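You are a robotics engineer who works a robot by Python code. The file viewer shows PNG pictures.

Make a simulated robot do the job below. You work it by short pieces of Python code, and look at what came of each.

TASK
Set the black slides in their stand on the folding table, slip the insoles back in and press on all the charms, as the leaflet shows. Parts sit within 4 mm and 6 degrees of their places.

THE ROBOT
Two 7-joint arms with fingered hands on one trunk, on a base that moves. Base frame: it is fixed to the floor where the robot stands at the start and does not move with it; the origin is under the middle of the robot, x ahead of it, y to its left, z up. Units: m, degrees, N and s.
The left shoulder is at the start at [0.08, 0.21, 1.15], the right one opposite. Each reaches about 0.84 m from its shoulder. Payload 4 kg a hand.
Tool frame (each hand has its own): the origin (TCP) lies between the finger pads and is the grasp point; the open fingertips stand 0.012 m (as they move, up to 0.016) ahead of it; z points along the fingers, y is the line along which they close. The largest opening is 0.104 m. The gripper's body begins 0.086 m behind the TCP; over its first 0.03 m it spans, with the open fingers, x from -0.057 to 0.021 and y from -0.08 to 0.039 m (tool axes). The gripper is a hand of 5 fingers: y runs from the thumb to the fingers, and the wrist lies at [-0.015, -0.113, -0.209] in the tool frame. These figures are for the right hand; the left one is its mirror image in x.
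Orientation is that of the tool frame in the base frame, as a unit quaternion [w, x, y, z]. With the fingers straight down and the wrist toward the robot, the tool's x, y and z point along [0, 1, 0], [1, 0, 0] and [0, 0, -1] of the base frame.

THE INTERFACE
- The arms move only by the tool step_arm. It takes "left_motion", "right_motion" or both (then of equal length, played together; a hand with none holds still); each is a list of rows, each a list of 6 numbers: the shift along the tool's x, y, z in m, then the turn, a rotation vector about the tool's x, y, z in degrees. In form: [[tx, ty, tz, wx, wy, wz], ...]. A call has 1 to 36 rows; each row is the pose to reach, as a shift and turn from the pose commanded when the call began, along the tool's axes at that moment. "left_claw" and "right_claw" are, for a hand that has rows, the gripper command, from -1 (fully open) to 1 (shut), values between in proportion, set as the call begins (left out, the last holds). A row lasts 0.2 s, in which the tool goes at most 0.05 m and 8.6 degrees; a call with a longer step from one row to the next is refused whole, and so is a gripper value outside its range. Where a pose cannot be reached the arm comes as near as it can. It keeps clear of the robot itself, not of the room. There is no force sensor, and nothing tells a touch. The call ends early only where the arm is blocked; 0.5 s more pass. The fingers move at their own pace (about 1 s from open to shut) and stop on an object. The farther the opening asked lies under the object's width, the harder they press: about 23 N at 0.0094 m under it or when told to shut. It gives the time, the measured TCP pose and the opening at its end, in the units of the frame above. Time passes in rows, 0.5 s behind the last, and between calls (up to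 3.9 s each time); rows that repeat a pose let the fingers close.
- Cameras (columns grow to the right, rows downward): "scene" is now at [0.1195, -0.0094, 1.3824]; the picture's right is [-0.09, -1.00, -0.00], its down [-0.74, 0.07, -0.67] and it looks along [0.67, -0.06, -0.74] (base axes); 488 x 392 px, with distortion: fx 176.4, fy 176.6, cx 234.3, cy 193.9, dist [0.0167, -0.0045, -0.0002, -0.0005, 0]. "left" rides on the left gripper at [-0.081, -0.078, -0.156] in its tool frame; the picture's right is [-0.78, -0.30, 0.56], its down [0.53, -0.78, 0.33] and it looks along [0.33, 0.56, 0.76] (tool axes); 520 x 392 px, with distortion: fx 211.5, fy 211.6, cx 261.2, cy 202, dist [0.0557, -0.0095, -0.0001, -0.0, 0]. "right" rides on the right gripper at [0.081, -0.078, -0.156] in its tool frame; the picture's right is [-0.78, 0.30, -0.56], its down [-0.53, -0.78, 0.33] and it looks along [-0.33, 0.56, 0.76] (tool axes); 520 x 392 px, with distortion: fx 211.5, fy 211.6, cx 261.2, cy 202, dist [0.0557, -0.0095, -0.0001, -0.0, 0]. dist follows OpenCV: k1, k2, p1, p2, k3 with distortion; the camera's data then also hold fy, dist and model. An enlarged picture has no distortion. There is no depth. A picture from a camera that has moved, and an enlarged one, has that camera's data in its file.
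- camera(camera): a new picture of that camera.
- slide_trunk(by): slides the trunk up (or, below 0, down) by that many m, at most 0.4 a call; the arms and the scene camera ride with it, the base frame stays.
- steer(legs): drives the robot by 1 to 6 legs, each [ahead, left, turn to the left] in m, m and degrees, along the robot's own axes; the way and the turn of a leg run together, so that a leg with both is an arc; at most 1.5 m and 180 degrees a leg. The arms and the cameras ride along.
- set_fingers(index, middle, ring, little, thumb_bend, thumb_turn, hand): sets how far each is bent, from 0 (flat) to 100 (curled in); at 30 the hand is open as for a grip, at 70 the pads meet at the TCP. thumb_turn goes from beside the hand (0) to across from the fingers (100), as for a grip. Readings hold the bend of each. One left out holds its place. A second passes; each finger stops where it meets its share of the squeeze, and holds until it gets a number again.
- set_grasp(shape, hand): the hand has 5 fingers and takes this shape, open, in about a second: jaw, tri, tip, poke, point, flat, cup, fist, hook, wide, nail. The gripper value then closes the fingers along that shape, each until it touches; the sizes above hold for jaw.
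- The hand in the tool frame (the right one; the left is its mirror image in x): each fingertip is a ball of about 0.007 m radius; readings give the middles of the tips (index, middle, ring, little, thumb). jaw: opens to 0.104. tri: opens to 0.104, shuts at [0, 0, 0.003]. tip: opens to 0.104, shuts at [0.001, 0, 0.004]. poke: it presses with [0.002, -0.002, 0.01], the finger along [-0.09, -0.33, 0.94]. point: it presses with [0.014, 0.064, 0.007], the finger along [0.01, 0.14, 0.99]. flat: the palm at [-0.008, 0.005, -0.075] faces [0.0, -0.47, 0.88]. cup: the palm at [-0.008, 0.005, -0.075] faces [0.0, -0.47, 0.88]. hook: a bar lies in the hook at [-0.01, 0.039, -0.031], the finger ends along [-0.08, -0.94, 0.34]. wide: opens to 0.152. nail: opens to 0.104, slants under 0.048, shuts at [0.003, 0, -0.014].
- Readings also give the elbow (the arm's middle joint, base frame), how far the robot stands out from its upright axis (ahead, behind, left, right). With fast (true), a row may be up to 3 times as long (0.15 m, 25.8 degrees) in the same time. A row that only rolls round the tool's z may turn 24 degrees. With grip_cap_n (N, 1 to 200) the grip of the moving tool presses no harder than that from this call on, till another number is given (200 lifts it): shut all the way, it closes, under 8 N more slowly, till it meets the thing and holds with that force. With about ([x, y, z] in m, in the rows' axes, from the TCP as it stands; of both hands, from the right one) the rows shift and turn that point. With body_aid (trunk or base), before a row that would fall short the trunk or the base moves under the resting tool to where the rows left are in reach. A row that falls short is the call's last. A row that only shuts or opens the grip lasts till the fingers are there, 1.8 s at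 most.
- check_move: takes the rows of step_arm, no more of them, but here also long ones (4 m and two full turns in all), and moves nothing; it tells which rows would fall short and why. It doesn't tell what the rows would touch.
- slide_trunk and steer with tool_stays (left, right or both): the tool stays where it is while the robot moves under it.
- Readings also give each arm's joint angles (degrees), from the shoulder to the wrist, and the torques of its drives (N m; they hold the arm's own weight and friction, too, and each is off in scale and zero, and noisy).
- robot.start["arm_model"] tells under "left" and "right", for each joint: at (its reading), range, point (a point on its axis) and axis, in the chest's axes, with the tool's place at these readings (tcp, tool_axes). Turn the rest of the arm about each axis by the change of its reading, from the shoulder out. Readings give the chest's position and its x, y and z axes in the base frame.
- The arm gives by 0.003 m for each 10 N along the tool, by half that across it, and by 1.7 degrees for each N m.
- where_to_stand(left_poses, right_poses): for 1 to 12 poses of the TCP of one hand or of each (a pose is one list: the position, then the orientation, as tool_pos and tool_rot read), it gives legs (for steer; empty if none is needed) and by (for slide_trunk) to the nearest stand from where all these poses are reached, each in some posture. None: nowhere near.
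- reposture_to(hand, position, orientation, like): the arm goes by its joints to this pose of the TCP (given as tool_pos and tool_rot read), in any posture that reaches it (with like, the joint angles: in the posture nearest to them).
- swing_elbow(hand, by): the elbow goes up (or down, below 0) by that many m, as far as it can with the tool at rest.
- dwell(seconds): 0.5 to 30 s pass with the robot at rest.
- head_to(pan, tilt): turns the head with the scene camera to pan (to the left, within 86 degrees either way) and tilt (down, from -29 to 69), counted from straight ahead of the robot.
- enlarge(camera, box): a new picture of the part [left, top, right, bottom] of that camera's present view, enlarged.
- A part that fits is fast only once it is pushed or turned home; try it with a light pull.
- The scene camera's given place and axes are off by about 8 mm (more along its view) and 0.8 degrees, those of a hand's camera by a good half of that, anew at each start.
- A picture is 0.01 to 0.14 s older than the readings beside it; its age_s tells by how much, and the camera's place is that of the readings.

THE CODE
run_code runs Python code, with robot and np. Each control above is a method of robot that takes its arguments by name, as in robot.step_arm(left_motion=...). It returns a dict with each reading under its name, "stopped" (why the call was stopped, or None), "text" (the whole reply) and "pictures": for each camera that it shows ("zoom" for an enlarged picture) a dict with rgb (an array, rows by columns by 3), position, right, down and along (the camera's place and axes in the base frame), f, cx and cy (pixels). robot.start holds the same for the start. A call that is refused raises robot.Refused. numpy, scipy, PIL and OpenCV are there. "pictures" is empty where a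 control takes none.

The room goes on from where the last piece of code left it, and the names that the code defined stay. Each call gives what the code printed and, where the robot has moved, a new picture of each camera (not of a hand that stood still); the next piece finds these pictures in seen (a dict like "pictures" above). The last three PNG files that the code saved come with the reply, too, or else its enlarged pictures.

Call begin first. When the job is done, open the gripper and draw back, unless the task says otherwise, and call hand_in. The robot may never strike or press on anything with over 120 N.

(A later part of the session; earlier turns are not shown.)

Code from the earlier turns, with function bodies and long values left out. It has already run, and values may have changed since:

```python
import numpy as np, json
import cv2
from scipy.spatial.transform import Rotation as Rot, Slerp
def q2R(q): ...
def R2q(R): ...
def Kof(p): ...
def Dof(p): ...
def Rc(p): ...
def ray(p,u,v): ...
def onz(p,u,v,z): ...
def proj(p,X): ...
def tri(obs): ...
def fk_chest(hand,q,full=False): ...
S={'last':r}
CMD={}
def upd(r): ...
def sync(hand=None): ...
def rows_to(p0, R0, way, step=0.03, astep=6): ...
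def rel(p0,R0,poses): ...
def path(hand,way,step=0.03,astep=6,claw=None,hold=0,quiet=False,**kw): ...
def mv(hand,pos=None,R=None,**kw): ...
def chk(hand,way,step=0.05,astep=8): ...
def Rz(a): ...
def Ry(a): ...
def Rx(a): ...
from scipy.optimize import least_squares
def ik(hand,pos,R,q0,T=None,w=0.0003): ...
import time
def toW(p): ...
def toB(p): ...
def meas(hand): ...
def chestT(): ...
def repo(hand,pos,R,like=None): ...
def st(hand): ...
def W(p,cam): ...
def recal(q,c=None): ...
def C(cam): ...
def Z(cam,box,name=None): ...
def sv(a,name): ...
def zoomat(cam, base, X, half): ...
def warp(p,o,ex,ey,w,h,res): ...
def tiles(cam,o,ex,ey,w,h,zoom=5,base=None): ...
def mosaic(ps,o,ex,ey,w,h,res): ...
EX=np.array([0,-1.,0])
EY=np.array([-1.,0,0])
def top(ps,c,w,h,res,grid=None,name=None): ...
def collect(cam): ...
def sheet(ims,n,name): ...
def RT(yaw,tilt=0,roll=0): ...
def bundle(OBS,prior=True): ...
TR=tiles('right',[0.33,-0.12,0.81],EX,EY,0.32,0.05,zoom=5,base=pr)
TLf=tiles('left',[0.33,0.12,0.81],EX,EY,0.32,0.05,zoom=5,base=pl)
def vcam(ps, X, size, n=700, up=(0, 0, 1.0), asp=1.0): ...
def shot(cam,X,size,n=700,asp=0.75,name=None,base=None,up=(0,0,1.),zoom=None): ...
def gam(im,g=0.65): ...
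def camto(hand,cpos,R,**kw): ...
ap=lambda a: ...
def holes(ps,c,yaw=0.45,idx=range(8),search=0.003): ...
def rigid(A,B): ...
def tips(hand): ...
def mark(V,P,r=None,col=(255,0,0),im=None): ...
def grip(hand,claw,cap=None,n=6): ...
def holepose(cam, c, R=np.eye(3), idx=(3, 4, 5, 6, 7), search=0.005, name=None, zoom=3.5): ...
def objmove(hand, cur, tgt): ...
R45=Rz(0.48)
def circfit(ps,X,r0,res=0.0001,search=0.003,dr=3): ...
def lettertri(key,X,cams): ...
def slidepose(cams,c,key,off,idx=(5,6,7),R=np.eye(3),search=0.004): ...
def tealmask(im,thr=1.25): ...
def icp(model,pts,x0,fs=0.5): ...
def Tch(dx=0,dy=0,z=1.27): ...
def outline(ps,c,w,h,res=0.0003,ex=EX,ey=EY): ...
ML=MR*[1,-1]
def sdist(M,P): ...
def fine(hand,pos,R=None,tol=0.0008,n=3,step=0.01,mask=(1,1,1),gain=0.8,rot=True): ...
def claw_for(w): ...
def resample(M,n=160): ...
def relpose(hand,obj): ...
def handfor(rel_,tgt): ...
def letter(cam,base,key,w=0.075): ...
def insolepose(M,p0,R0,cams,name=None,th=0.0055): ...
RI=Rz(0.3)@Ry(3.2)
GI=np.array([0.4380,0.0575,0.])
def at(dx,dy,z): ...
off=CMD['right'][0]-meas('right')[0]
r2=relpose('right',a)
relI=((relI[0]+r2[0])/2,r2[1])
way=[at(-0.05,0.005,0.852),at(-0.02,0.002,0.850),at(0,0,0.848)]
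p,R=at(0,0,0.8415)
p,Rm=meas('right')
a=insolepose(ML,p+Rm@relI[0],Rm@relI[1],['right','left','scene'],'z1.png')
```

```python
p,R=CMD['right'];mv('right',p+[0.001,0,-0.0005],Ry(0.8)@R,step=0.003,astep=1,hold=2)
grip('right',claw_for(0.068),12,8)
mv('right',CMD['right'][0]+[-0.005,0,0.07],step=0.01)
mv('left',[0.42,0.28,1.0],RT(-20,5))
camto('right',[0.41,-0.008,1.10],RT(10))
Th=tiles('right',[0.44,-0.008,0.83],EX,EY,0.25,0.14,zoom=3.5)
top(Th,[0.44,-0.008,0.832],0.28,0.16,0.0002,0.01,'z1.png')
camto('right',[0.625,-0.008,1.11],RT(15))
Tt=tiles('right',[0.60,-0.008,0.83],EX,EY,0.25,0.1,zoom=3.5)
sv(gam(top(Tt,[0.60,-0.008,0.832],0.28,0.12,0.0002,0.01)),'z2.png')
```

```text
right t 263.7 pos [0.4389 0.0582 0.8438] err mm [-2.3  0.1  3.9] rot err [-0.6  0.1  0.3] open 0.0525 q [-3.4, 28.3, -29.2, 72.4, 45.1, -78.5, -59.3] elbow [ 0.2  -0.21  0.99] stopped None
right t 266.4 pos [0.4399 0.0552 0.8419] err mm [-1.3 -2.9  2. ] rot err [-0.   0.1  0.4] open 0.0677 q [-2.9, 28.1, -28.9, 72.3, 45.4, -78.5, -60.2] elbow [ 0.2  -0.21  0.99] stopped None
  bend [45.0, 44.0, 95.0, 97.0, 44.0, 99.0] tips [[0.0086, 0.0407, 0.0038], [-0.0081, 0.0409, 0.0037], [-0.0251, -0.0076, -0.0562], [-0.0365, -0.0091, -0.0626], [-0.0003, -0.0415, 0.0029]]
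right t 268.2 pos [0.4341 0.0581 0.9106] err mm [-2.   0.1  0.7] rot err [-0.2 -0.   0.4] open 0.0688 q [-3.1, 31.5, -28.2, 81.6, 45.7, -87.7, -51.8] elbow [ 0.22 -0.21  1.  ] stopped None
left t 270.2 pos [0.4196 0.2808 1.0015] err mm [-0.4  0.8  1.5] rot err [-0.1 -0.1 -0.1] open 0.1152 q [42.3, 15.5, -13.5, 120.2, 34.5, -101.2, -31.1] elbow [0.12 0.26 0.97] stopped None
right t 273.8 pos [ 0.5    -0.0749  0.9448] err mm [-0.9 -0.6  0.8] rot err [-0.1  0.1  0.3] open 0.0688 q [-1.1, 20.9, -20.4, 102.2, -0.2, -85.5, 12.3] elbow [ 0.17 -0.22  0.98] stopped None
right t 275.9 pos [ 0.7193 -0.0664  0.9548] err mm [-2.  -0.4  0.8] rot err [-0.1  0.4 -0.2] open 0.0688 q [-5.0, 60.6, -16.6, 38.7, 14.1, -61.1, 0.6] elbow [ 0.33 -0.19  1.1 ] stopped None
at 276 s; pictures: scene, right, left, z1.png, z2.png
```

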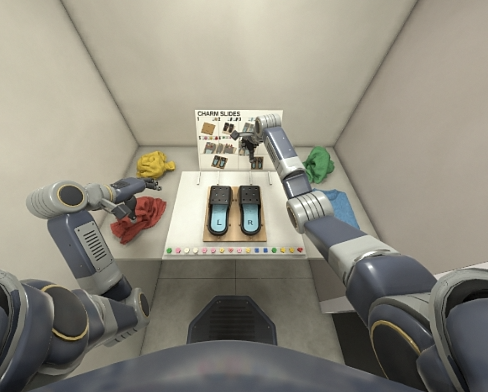

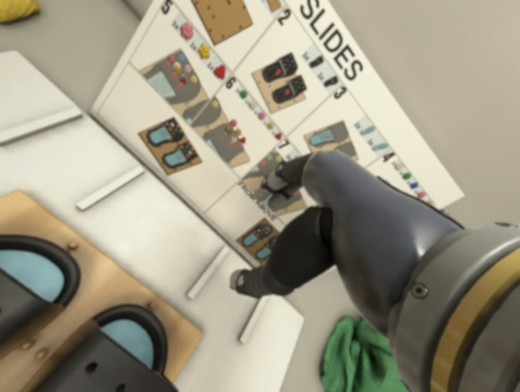

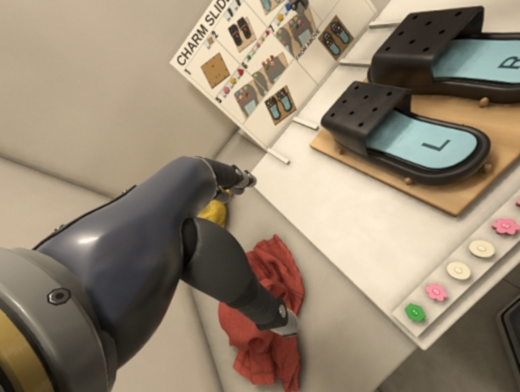

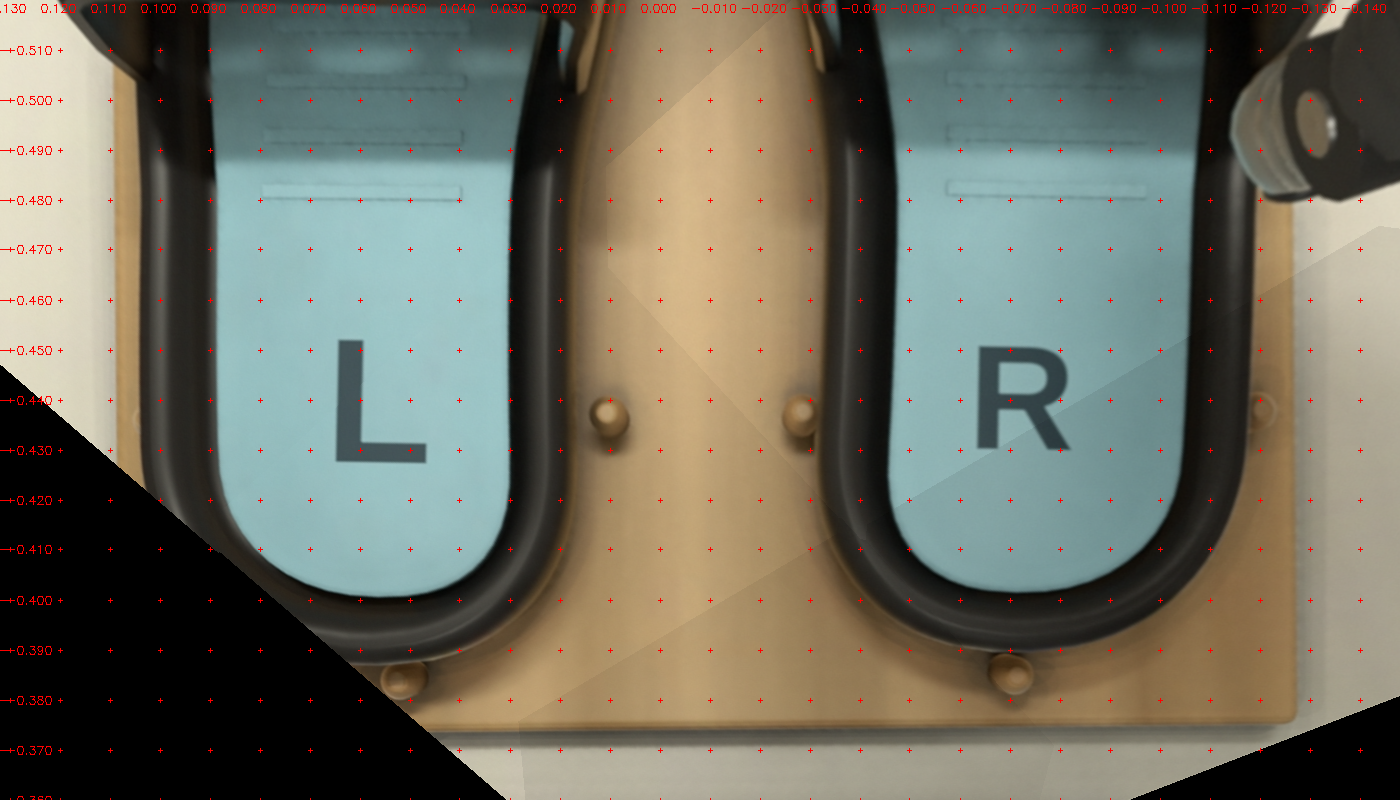

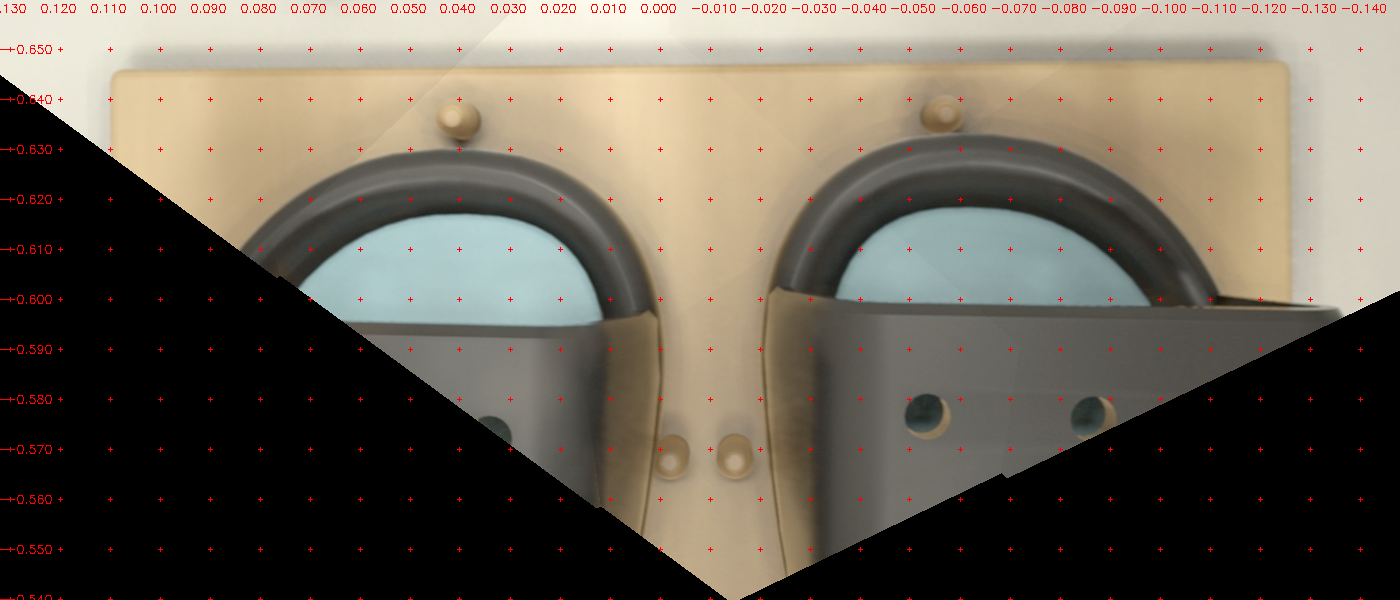

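```python
mv('right',[0.45,-0.02,0.98],RT(0))
mv('left',[0.50,0.20,0.93],RT(-50,40))
ims=[]
for shp in ('tip','nail'):
    upd(robot.set_grasp(shape=shp,hand='right'))
    for w in (0.03,0.017):
        grip('right',claw_for(w),8,10)
        p,R=meas('right');V=shot('left',p+[0,0,0.025],0.11,600,1.0);im=mark(V,tips('right')[[0,4]],0.007);ims.append(mark(V,p,None,(0,0,255),im))
print(V['position'])
sheet(ims,2,'z1.png')
```

```text
right t 278.5 pos [ 0.4499 -0.0204  0.9808] err mm [-0.1 -0.4  0.8] rot err [-0.2 -0.3  0.3] open 0.0688 q [-12.0, 23.6, -27.1, 108.4, -12.6, -99.8, 34.2] elbow [ 0.18 -0.2   0.99] stopped None
left t 280.6 pos [0.4978 0.1992 0.9332] err mm [-2.2 -0.8  3.2] rot err [ 0.  -0.1  0.1] open 0.1152 q [40.0, 11.2, -11.5, 84.7, 78.1, -80.1, -82.0] elbow [0.1  0.24 0.97] stopped None
right t 284.9 pos [ 0.45   -0.0205  0.9809] err mm [-0.  -0.5  0.9] rot err [-0.2 -0.1  0.3] open 0.0291 q [-11.9, 23.7, -27.0, 108.4, -12.5, -99.9, 34.1] elbow [ 0.18 -0.2   0.99] stopped None
  bend [58.0, 93.0, 95.0, 96.0, 58.0, 100.0] tips [[0.0, 0.0228, 0.0042], [-0.009, -0.0039, -0.0468], [-0.0245, -0.0067, -0.0545], [-0.036, -0.0089, -0.0624], [0.0004, -0.0229, 0.0031]]
right t 287.7 pos [ 0.45   -0.0205  0.9809] err mm [-0.  -0.5  0.9] rot err [-0.2 -0.1  0.3] open 0.0143 q [-11.9, 23.7, -27.0, 108.4, -12.5, -99.9, 34.1] elbow [ 0.18 -0.2   0.99] stopped None
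  bend [62.0, 93.0, 95.0, 96.0, 64.0, 100.0] tips [[0.0006, 0.0157, 0.0055], [-0.009, -0.0039, -0.0468], [-0.0245, -0.0067, -0.0545], [-0.0354, -0.0084, -0.0612], [0.0002, -0.0173, 0.0032]]
right t 292.1 pos [ 0.45   -0.0205  0.9809] err mm [-0.  -0.5  0.9] rot err [-0.2 -0.1  0.3] open 0.0298 q [-11.9, 23.7, -27.0, 108.4, -12.5, -99.9, 34.1] elbow [ 0.18 -0.2   0.99] stopped None
  bend [70.0, 93.0, 95.0, 96.0, 50.0, 100.0] tips [[0.0013, 0.0227, -0.0125], [-0.009, -0.0039, -0.0468], [-0.0245, -0.0067, -0.0545], [-0.0371, -0.0076, -0.0618], [0.0019, -0.0239, -0.0159]]
right t 294.6 pos [ 0.45   -0.0205  0.9809] err mm [-0.  -0.5  0.9] rot err [-0.2 -0.1  0.3] open 0.0175 q [-11.9, 23.7, -27.0, 108.4, -12.5, -99.9, 34.1] elbow [ 0.18 -0.2   0.99] stopped None
  bend [73.0, 93.0, 95.0, 96.0, 50.0, 100.0] tips [[0.0028, 0.0161, -0.0141], [-0.009, -0.0039, -0.0468], [-0.0245, -0.0067, -0.0545], [-0.0373, -0.0075, -0.061], [0.0016, -0.016, -0.0147]]
[0.3352 0.2694 0.9994]
at 295 s; pictures: scene, right, left, z1.png
```

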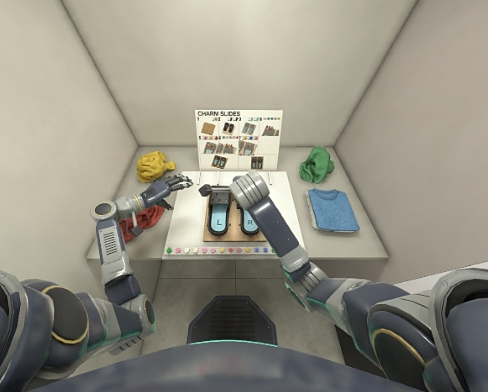

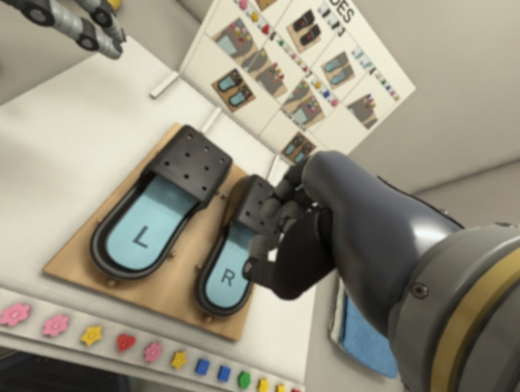

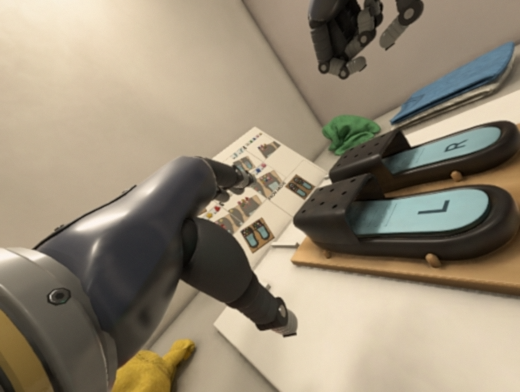

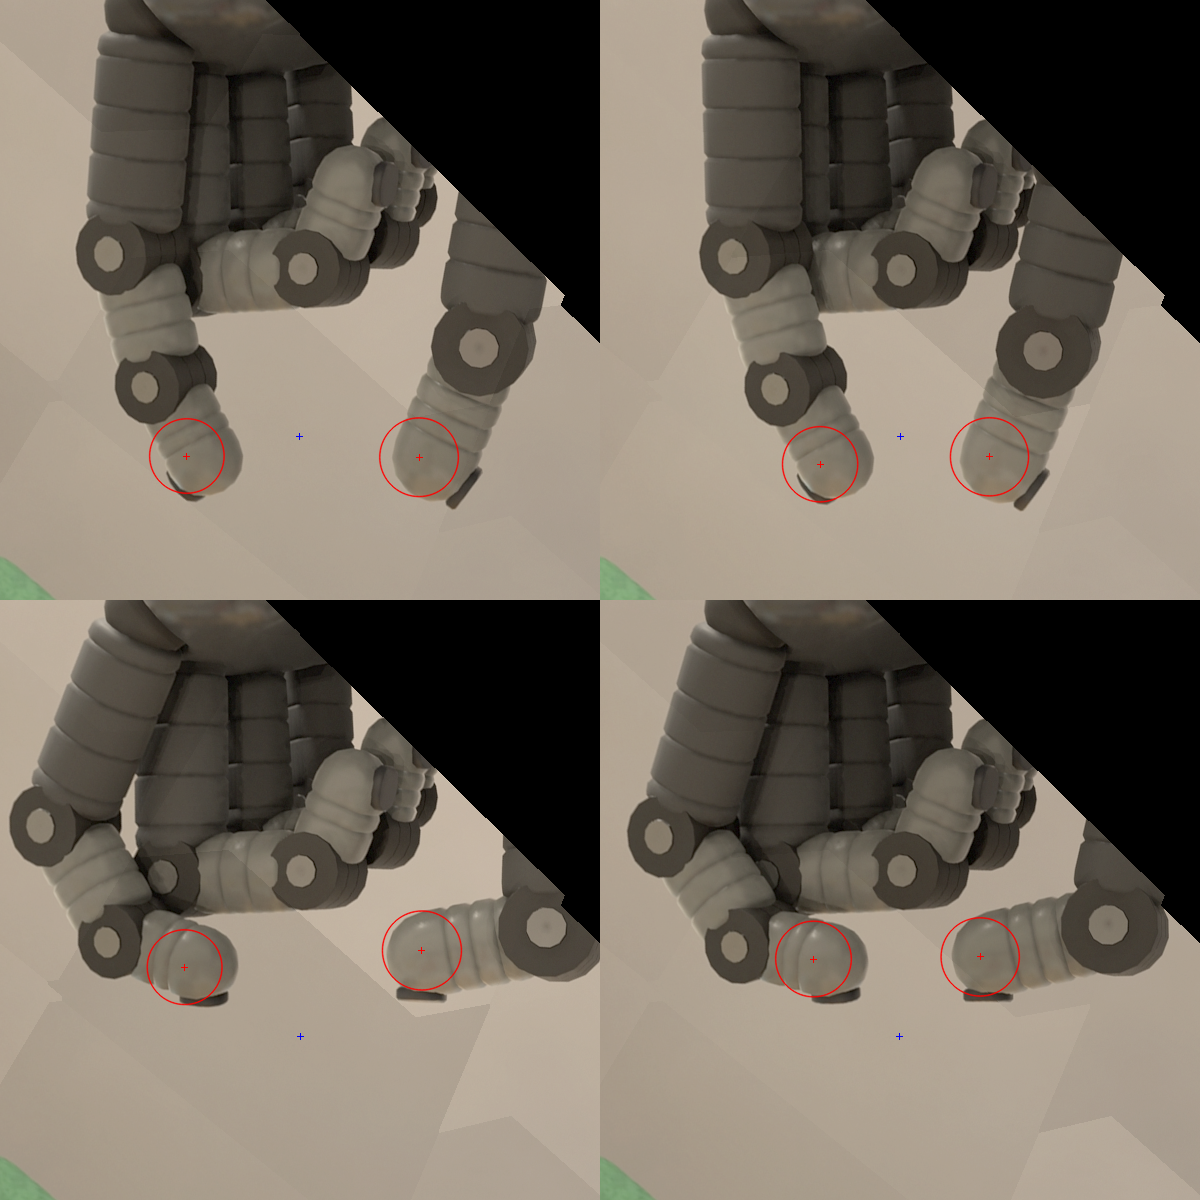

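```python
upd(robot.set_grasp(shape='tip',hand='right'));grip('right',claw_for(0.032),8,6)
mv('right',[0.37,0.02,0.90],RT(20),hold=2)
mv('left',[0.40,0.27,0.88],RT(-75,30),hold=2)
pl=C('left');pr=C('right')
print(pl['position'],pr['position'])
Va=shot('left',[0.331,0.13,0.808],0.1,1100,0.8,'z1.png',base=pl)
Vb=shot('right',[0.331,0.13,0.808],0.14,1100,0.8,'z2.png',base=pr)
```

```text
right t 298.4 pos [ 0.45   -0.0205  0.9809] err mm [-0.  -0.5  0.9] rot err [-0.2 -0.1  0.3] open 0.0321 q [-11.9, 23.7, -27.0, 108.4, -12.5, -99.9, 34.1] elbow [ 0.18 -0.2   0.99] stopped None
  bend [57.0, 93.0, 95.0, 96.0, 57.0, 100.0] tips [[-0.0003, 0.0228, 0.0034], [-0.009, -0.0039, -0.0468], [-0.0245, -0.0067, -0.0545], [-0.036, -0.0074, -0.0618], [-0.0002, -0.0255, 0.0027]]
right t 299.9 pos [0.3676 0.0195 0.9015] err mm [-2.4 -0.5  1.5] rot err [0.1 0.1 0.1] open 0.0321 q [-11.8, 2.9, -32.2, 112.1, -13.0, -80.4, 22.6] elbow [ 0.08 -0.22  0.97] stopped None
left t 301.9 pos [0.3985 0.2686 0.8813] err mm [-1.5 -1.4  1.3] rot err [-0.1  0.2  0.1] open 0.1152 q [52.9, 20.2, -14.9, 71.3, 70.5, -112.3, -98.9] elbow [0.12 0.28 0.98] stopped None
[0.2845 0.386  0.9745] [0.2634 0.0616 1.0593]
at 302 s; pictures: scene, right, left, z1.png, z2.png
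```

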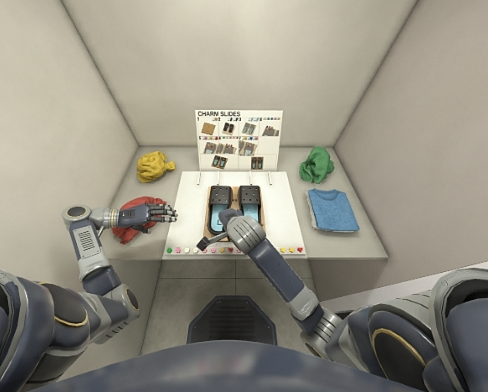

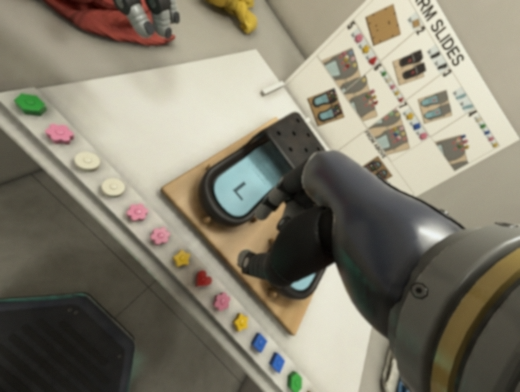

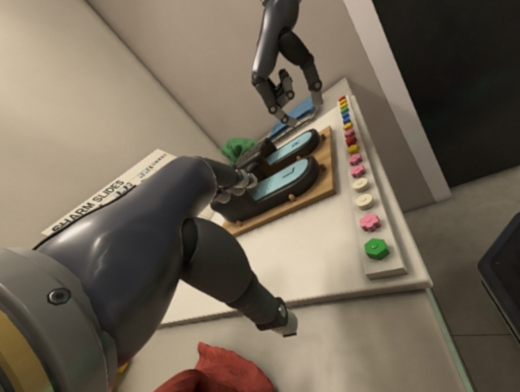

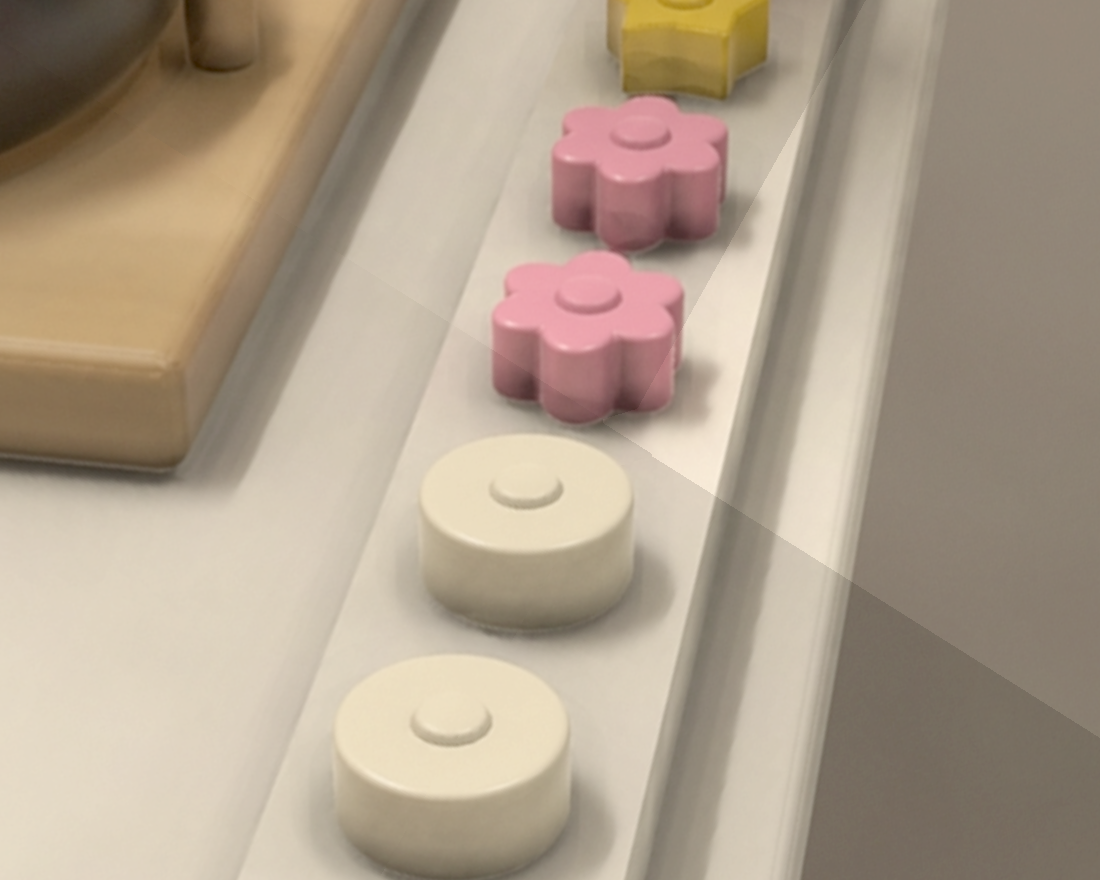

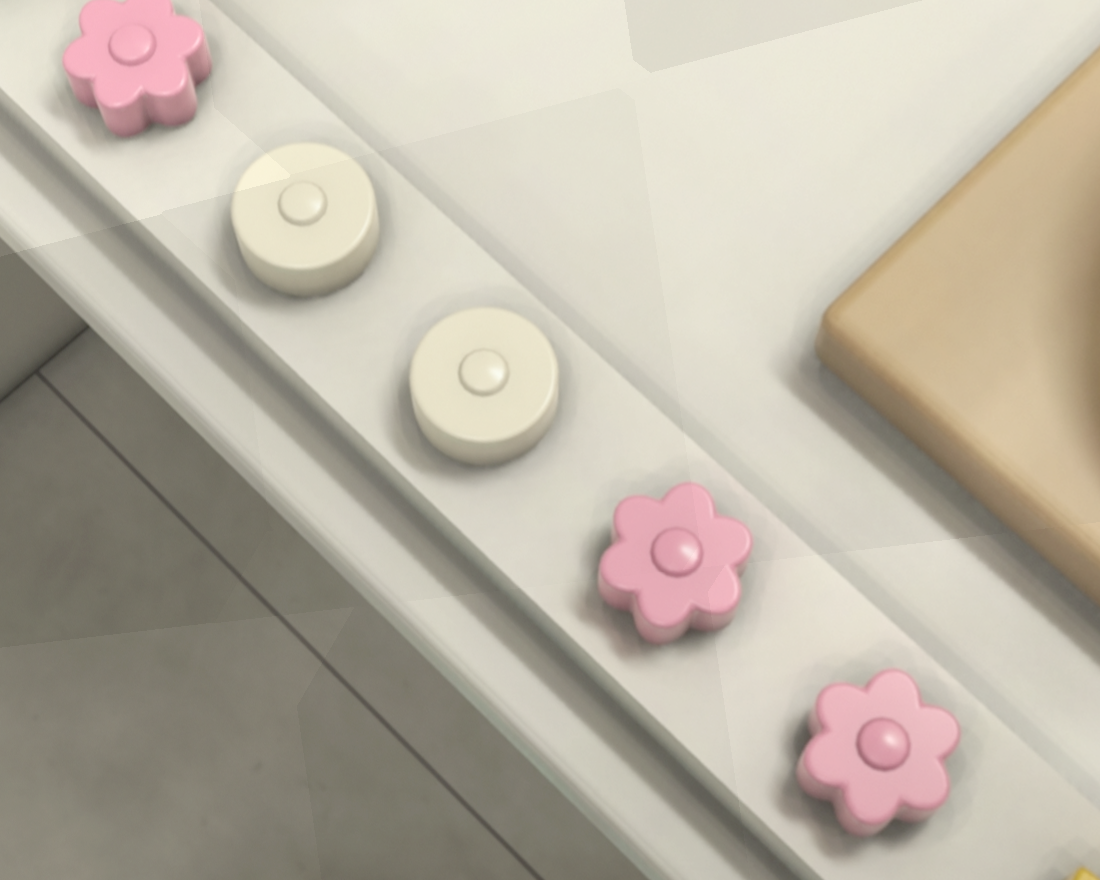

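```python
print(tri([(Va,526,492),(Vb,483,378)]),tri([(Va,451,726),(Vb,304,209)]),tri([(Va,588,299),(Vb,675,558)]))
KIND=['hex','flower','disc','disc','flower','flower','star','heart','flower','star','square','square','hex','star','star','heart']
def cpos(i): return np.array([0.3302+i*0.000270,0.2440-i*0.03405,0.8125])
ims=[]
for T,i in [(TR,12),(TR,11),(TLf,4),(TR,13),(TLf,6),(TR,15),(TLf,7),(TLf,3)]:
    ims.append(top(T,cpos(i),0.028,0.028,0.00008,0.005))
print(recal(TR[0])['position'],recal(TLf[0])['position'])
sheet(ims,4,'z1.png')
```

```text
(array([0.3307, 0.1415, 0.8097]), [0.3, 0.3]) (array([0.3306, 0.1755, 0.8096]), [0.1, 0.1]) (array([0.331 , 0.1075, 0.8097]), [0.4, 0.4])
[ 0.2945 -0.1269  1.1097] [0.3004 0.1103 1.1038]
at 302 s; pictures: z1.png
```

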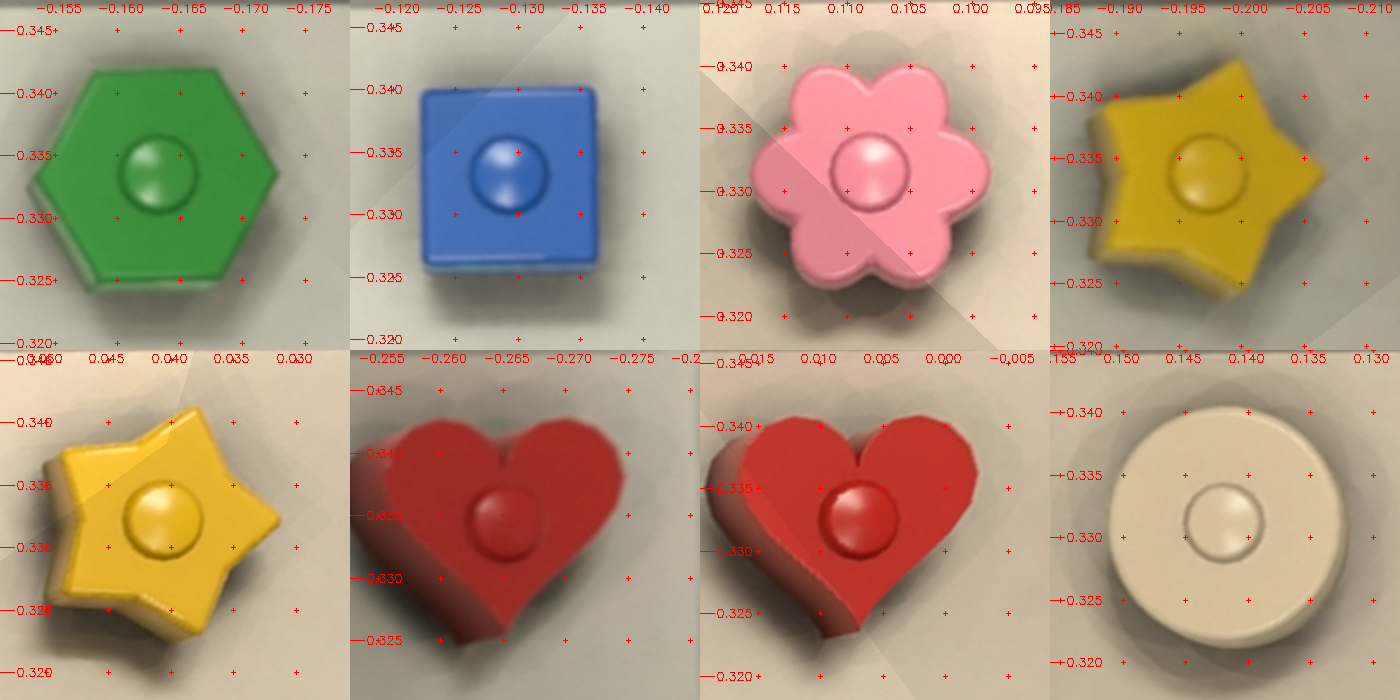

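```python
from scipy.optimize import minimize
from scipy.ndimage import map_coordinates
CT=0.0082
def poly(V,n=72):
    V=np.array(V,float);Wv=np.r_[V,V[:1]];d=np.r_[0,np.cumsum(np.linalg.norm(np.diff(Wv,axis=0),axis=1))]
    t=(np.arange(n)+.5)/n*d[-1];g=lambda t:np.c_[np.interp(t%d[-1],d,Wv[:,0]),np.interp(t%d[-1],d,Wv[:,1])]
    P=g(t);Tn=g(t+0.2)-g(t-0.2);Tn/=np.linalg.norm(Tn,axis=1)[:,None];N=np.c_[Tn[:,1],-Tn[:,0]]
    if (P*N).sum()<0:N=-N
    z=np.zeros((n,1));return np.c_[P*1e-3,z],np.c_[Tn,z],np.c_[N,z]
def pol(r,a): a=np.radians(a);return np.c_[r*np.cos(a),r*np.sin(a)]
aa=np.arange(0,360,2.);da=np.radians((aa-90+30)%60-30)
hh=np.array([(857,465),(862,445),(875,428),(895,418),(920,416),(945,424),(968,447),(978,472),(970,505),(945,540),(912,572),(880,603),(858,632)],float)
hh=np.c_[(520-hh[:,1])*0.08,-(hh[:,0]-858)*0.08];hh[0,1]=0
SH={'disc':poly(pol(9.45,aa)),'hex':poly(pol(9.65,np.arange(6)*60+30.)),'square':poly(pol(7.1*2**.5,np.arange(4)*90+45.)),
 'star':poly(pol(np.tile([9.7,6.6],5),np.arange(10)*36-90.)),'flower':poly(pol(6.1*np.cos(da)+np.sqrt(3.45**2-(6.1*np.sin(da))**2),aa)),
 'heart':poly(np.r_[hh,(hh*[1,-1])[-2:0:-1]])}
BOSS=poly(pol(3.1,aa),24)
def grads(p,sig):
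    c=p.setdefault('_g',{})
    if sig not in c:
        g=cv2.GaussianBlur(np.log(p['rgb'].astype(np.float32)+20),(0,0),sig)
        c[sig]=np.dstack([cv2.Sobel(g,cv2.CV_32F,1,0),cv2.Sobel(g,cv2.CV_32F,0,1)])*sig/8
    return c[sig]
def pj(p,X):
    Xc=(X-p['position'])@np.array([p['right'],p['down'],p['along']]).T
    return Xc[...,:2]/Xc[...,2:]*p['f']+[p['cx'],p['cy']]
def samp(G,u):
    u=u.astype(np.float32);H,Wd=G.shape[:2];x=np.clip(u[:,0],0,Wd-1.001);y=np.clip(u[:,1],0,H-1.001);i=x.astype(int);j=y.astype(int);a=(x-i)[:,None];b=(y-j)[:,None]
    return (G[j,i]*(1-a)*(1-b)+G[j,i+1]*a*(1-b)+G[j+1,i]*(1-a)*b+G[j+1,i+1]*a*b)*((u[:,0]>1)&(u[:,0]<Wd-2)&(u[:,1]>1)&(u[:,1]<H-2))[:,None]
def escore(p,X,Tn,sig,sat=0.05):
    u=pj(p,X);t=pj(p,X+Tn*1e-4)-u;t/=np.linalg.norm(t,axis=1)[:,None]+1e-12;g=samp(grads(p,sig),u)
    n=np.linalg.norm(g[:,:3]*t[:,1:]-g[:,3:]*t[:,:1],axis=1);a=np.linalg.norm(g[:,:3]*t[:,:1]+g[:,3:]*t[:,1:],axis=1)
    d=np.maximum(n-a,0);return d/(d+sat)
def cwire(kind,c,R,o):
    P,Tn,N=SH[kind];X=c+P@R.T;Nw=N@R.T;v=o-X;v/=np.linalg.norm(v,axis=1)[:,None]
    k=(v*Nw).sum(1)>0.12
    return np.r_[X,X[k]-R[:,2]*CT,c+BOSS[0]@R.T+R[:,2]*0.0002],np.r_[Tn,Tn[k],BOSS[1]]@R.T,k
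def hidden(o,X,caps):
    m=np.zeros(len(X),bool);d=X-o;L=np.linalg.norm(d,axis=1);d=d/L[:,None]
    for c,r in caps:
        t=d@(c-o);m|=(np.linalg.norm(o+d*t[:,None]-c,axis=1)<r)&(t<L-0.002)
    return m
def fingercaps(hand):
    p,R=meas(hand);t=np.array(S['last'][hand+'_fingertips']);out=[]
    for c,d in ((t[0],np.array([0,0.4,-0.92])),(t[4],np.array([0,-0.38,-0.92]))):
        for s in np.arange(0,0.05,0.004): out.append((p+R@(c+d*s),0.0072+min(s,0.02)*0.1))
    return out
def fitcharm(ps,kind,c0,R0,free=(1,1,1,0,0,1),caps=(),rng=0.002,yawr=8):
    c0=np.array(c0,float);free=np.array(free,float)*[1,1,1,1,1,kind!='disc'];sc=np.array([1e-3]*3+[np.radians(4)]*3)*free
    def pose(x): y=x*sc;return c0+y[:3],Rot.from_rotvec(y[3:]).as_matrix()@R0
    def prep(x):
        c,R=pose(x);out=[]
        for p in ps:
            X,Tn,k=cwire(kind,c,R,p['position']);m=~hidden(p['position'],X,caps);out.append((p,((X-c)@R)[m],(Tn@R)[m]))
        return out
    def f(x,sig,pre):
        c,R=pose(x);return -sum(escore(p,c+X@R.T,Tn@R.T,sig).sum() for p,X,Tn in pre)/sum(len(X) for _,X,_ in pre)+1e-4*(x**2).sum()
    pre=prep(np.zeros(6));g=np.arange(-rng,rng+1e-9,0.0005)*1000
    cand=[np.array([a,b,z,0,0,w]) for a in g for b in g for z in ((-1,0,1) if free[2] and len(ps)>1 else (0,)) for w in ((-yawr/4,0,yawr/4) if free[5] and yawr else (0,))]
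    v=[f(x,2.5,pre) for x in cand];res=[]
    for i in np.argsort(v)[:3]:
        x=cand[i]
        for sig,s0 in ((2.5,0.5),(1.3,0.2)):
            pre=prep(x);s=minimize(f,x,args=(sig,pre),method='Nelder-Mead',options=dict(initial_simplex=x+np.r_[np.zeros((1,6)),np.eye(6)*s0],xatol=0.02,fatol=1e-4,maxfev=500));x=s.x
        res.append((s.fun,x))
    v,x=min(res,key=lambda a:a[0]);c,R=pose(x);return c,R,-v
def eul(R): return np.round(Rot.from_matrix(R).as_euler('xyz',degrees=True),1)
def zp(cam,X,base=None,zoom=6):
    base=C(cam) if base is None else base
    return zoomat(cam,base,X,392/2/zoom)
def show(p,X,size=0.04,n=440,pts=(),g=0.75):
    a=vcam([p],X,size,n);im=gam(warp(p,*a)[0],g).copy();d=np.linalg.norm(np.array(X)-p['position'])
    V=dict(position=p['position'],right=a[1],down=a[2],along=np.cross(a[1],a[2]),f=d/a[5],cx=n/2-.5,cy=n/2-.5)
    for P,col in pts:
        for u in pj(V,np.atleast_2d(P)): cv2.circle(im,(int(u[0]*16),int(u[1]*16)),14,col,-1,cv2.LINE_AA,4)
    return im
def cpos(i): return np.array([0.3300+i*0.000270,0.2437-i*0.03405,0.8097])
ims=[];t=time.time()
for i in (0,1,3,6,7):
    ps=[zp('right',cpos(i),pr),zp('left',cpos(i),pl)]
    c,R,v=fitcharm(ps,KIND[i],cpos(i),R45);print(i,KIND[i],c,eul(R),round(v,2))
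    ims+=[show(p,c,0.03,330,[(cwire(KIND[i],c,R,p['position'])[0],(0,0,255))]) for p in ps]
print(time.time()-t);sheet(ims,4,'z1.png')
```

```text
0 hex [0.3298 0.2437 0.8103] [0.  0.  0.4] 0.66
1 flower [0.3303 0.2098 0.8101] [0.  0.  0.2] 0.53
3 disc [0.3308 0.1417 0.8097] [0.  0.  0.5] 0.57
6 star [0.332  0.0397 0.8098] [0.  0.  1.3] 0.66
7 heart [0.3322 0.0051 0.8096] [0.  0.  0.4] 0.61
17.61643958091736
at 302 s; pictures: z1.png
```

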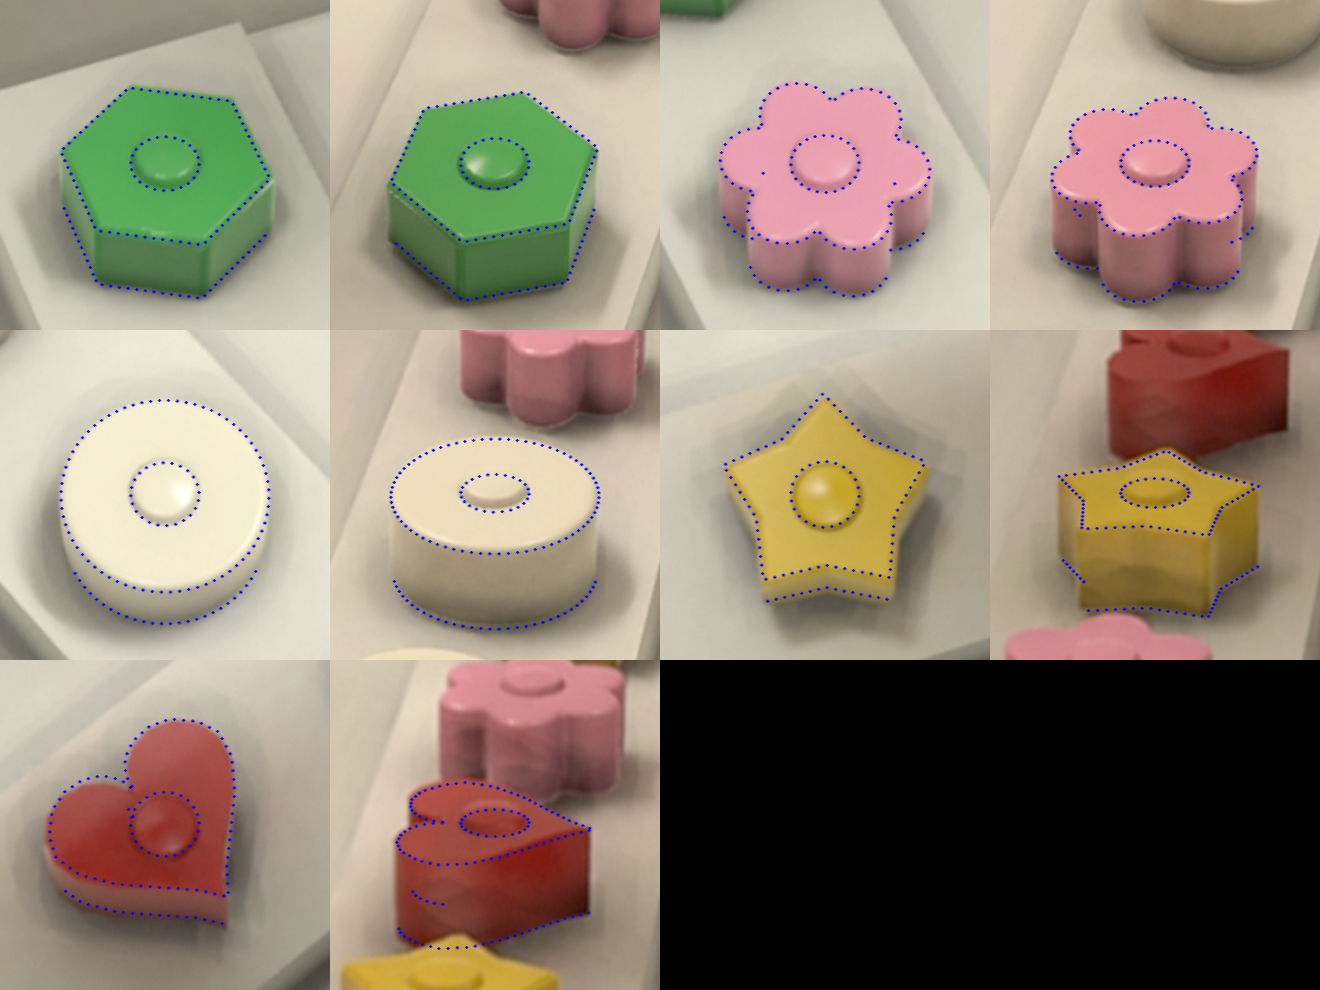

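```python
def cpos(i): return np.array([0.3300+i*0.000290,0.2437-i*0.03405,0.8098])
c=cpos(3);Rg=RT(20)
mv('right',c+[0,0,0.04],Rg,step=0.02,hold=1)
fine('right',c+[0,0,0.018],Rg,n=2)
fine('right',c+[0,0,0.0035],Rg,n=3,step=0.005,tol=0.0006)
def look(kind,c,R,hand='right',cams=('right','left'),free=(1,1,1,0,0,1),name='z1.png',size=0.06,n=600,rng=0.002,extra=()):
    ps=[zp(cam,c,zoom=6 if cam!=hand else 5) for cam in cams];caps=fingercaps(hand)
    c,R,v=fitcharm(ps,kind,c,R,free,caps,rng);p,Rm=meas(hand)
    print('  ',kind,c,eul(R),'score %.2f'%v,'in tool mm',np.round(Rm.T@(c-p)*1000,1))
    if name: sheet([show(q,c,size,n,[(cwire(kind,c,R,q['position'])[0],(0,0,255)),(tips(hand)[[0,4]],(255,0,0))]+list(extra)) for q in ps],len(ps),name)
    return c,R,ps
c,R,ps=look('disc',c,R45)
```

```text
right t 303.9 pos [0.3294 0.1407 0.8503] err mm [-1.5 -0.8  0.5] rot err [-0.   0.   0.1] open 0.0321 q [-29.4, 15.6, -41.5, 90.8, -18.4, -79.1, 51.7] elbow [ 0.14 -0.19  0.98] stopped None
right fine [0.3301 0.1415 0.8266] err [-0.8 -0.  -1.2] [0.  0.  0.1] cmd-off [ 1.5  0.  -1.2] n 1
right fine [0.3312 0.1418 0.8124] err [ 0.4  0.2 -0.9] [-0.1 -0.2 -0.3] cmd-off [ 1.5 -0.1 -1.2] n 2
   disc [0.3304 0.1431 0.8111] [0.  0.  0.5] score 0.45 in tool mm [ 1.5 -0.4  1.3]
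at 308 s; pictures: scene, right, z1.png
```

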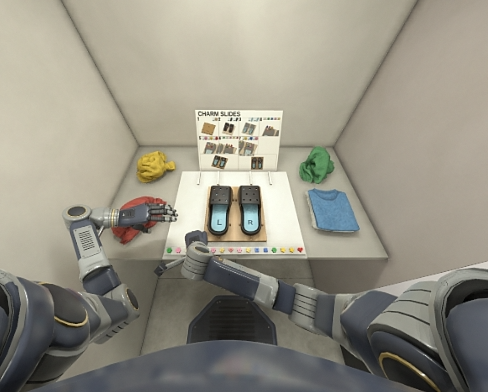

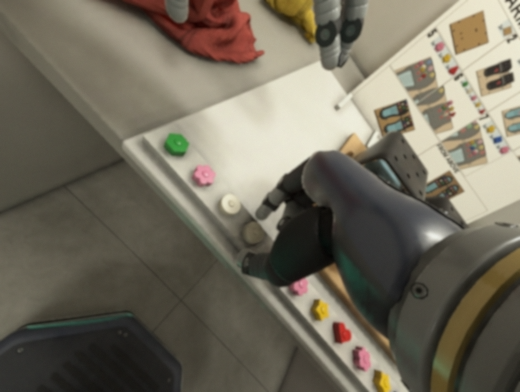

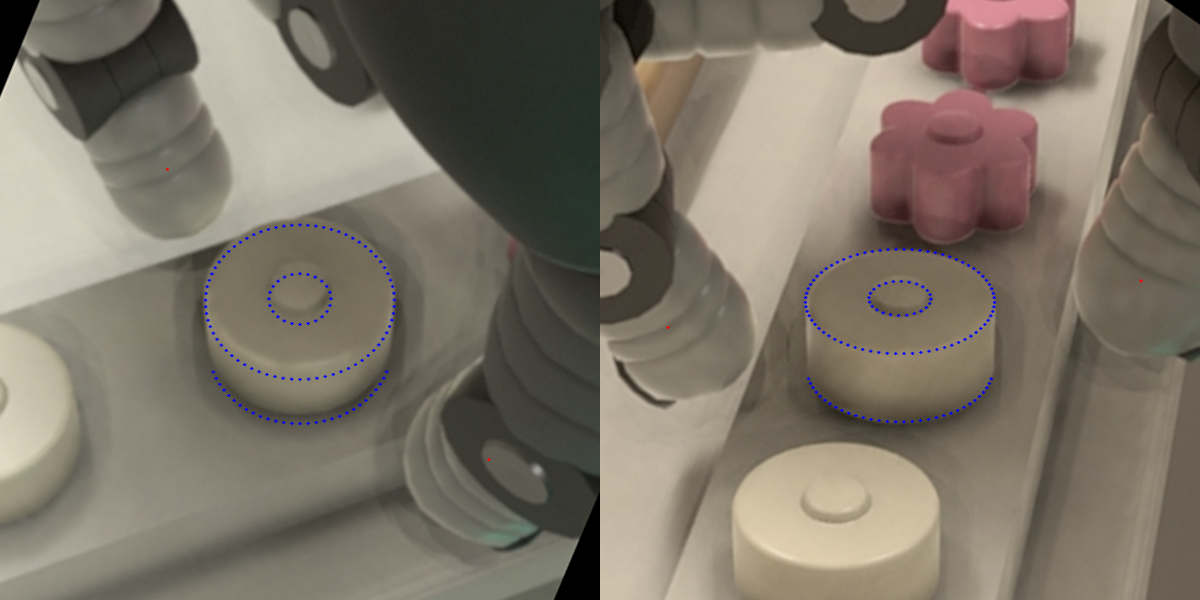

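```python
grip('right',1,8,8)
mv('right',CMD['right'][0]+[0,0,0.03],step=0.004,hold=2)
p,Rm=meas('right')
c,R,ps=look('disc',p+[0,0,-0.0025],R45,free=(1,1,1,1,1,1))
Vh=shot('left',cpos(3)+[0,0,0.012],0.06,800,1.0,'z2.png')
```

```text
right t 310.5 pos [0.3319 0.1425 0.8128] err mm [-0.4  1.   0.7] rot err [-0.1 -0.1  0.1] open 0.014 q [-29.3, 13.9, -41.7, 85.1, -20.6, -72.6, 54.6] elbow [ 0.14 -0.19  0.97] stopped None
  bend [63.0, 100.0, 100.0, 100.0, 64.0, 100.0] tips [[-0.0003, 0.0159, 0.0042], [-0.0083, -0.0034, -0.0597], [-0.0252, -0.0047, -0.0669], [-0.0367, -0.0059, -0.0703], [0.0011, -0.0141, 0.0022]]
right t 312.6 pos [0.3296 0.1401 0.8426] err mm [-2.8 -1.4  0.5] rot err [-0.2  0.1  0.1] open 0.0152 q [-29.7, 15.2, -41.2, 89.7, -19.1, -77.9, 52.5] elbow [ 0.14 -0.19  0.98] stopped None
   disc [0.3303 0.1406 0.84  ] [0.4 1.2 0.5] score 0.39 in tool mm [0.3 0.9 2.6]
at 313 s; pictures: scene, right, z1.png, z2.png
```

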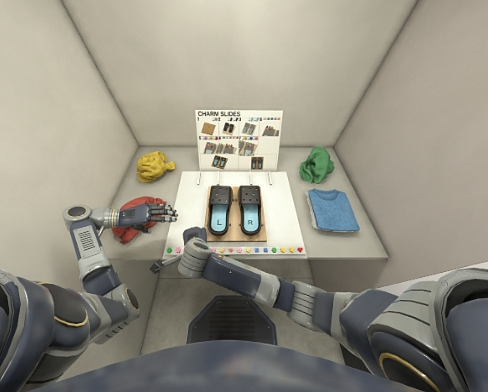

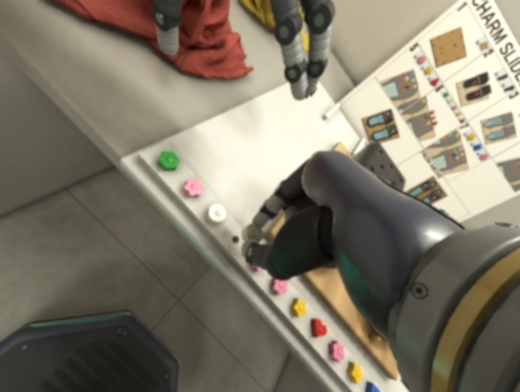

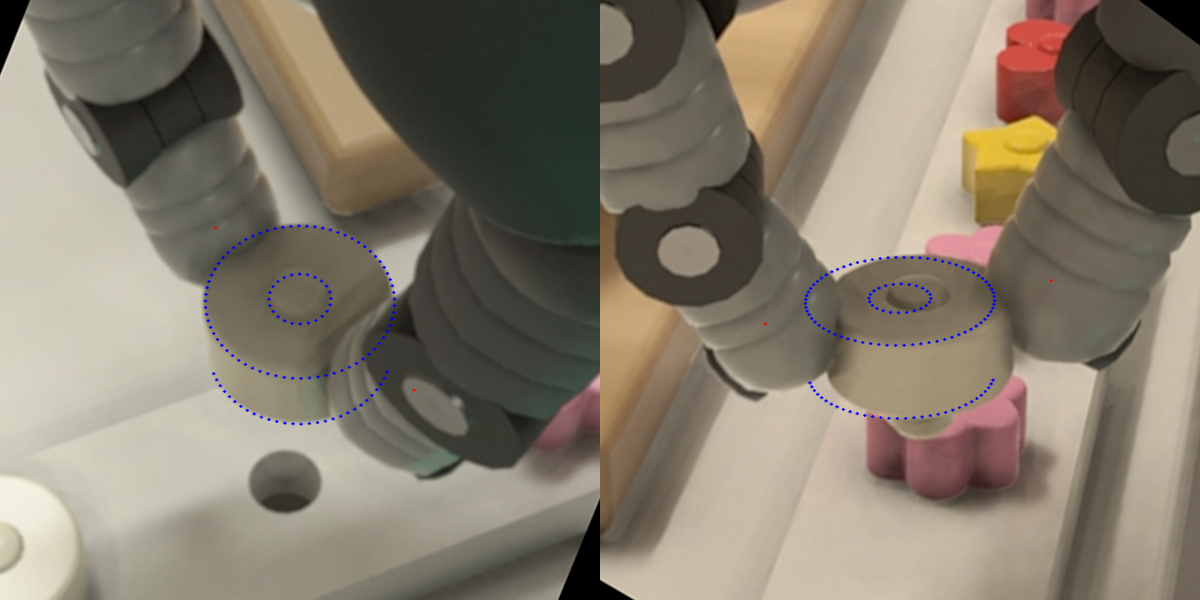

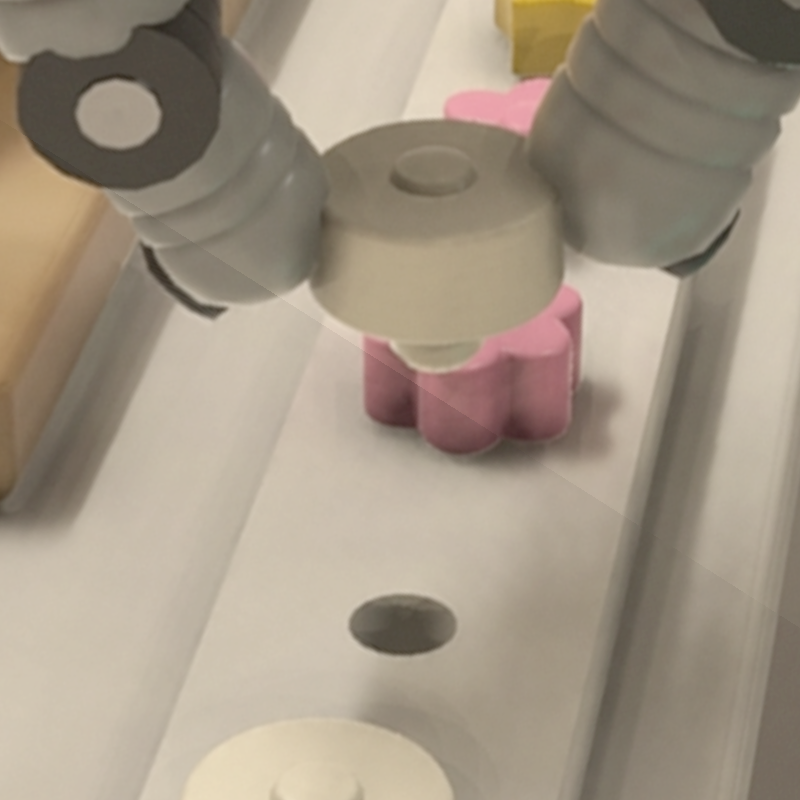

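```python
mv('right',CMD['right'][0]+[0,-0.02,0.06],step=0.015)
upd(robot.set_grasp(shape='fist',hand='left'))
mv('left',[0.45,0.27,0.92],RT(-70,30))
mv('left',[0.60,0.215,0.875],RT(-65,32),hold=2)
mv('right',[0.53,0.07,0.965],RT(20),step=0.02,hold=2)
pl=C('left');print(pl['position'],proj(pl,[[0.551,0.055,0.877],[0.553,-0.075,0.877]]))
p,Rm=meas('right')
Vp=shot('left',p+[0,0,-0.008],0.05,900,0.8,'z1.png',base=pl)
```

```text
right t 314.1 pos [0.3306 0.1219 0.9036] err mm [-1.8  0.4  1.5] rot err [-0.1  0.   0.1] open 0.0152 q [-28.5, 16.4, -39.8, 100.8, -17.1, -88.3, 46.3] elbow [ 0.14 -0.19  0.98] stopped None
left t 316.8 pos [0.4495 0.2678 0.9208] err mm [-0.5 -2.2  0.8] rot err [-0.1  0.2 -0.2] open 0.0 q [47.8, 25.7, -13.6, 71.7, 74.0, -106.5, -89.3] elbow [0.15 0.29 0.99] stopped None
left t 318.6 pos [0.6    0.2142 0.8769] err mm [ 0.  -0.8  1.9] rot err [-0.2  0.2 -0.1] open 0.0 q [27.9, 43.7, -11.9, 34.6, 78.6, -82.3, -100.1] elbow [0.25 0.3  1.04] stopped None
right t 321.4 pos [0.5287 0.0701 0.9668] err mm [-1.3  0.1  1.8] rot err [-0.2 -0.  -0.3] open 0.0151 q [-14.6, 38.9, -28.2, 82.8, 3.5, -83.0, 23.7] elbow [ 0.25 -0.18  1.03] stopped None
[0.465  0.3148 0.9654] [[338.731  131.0503]
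 [349.3837  94.9323]]
at 321 s; pictures: scene, right, left, z1.png
```

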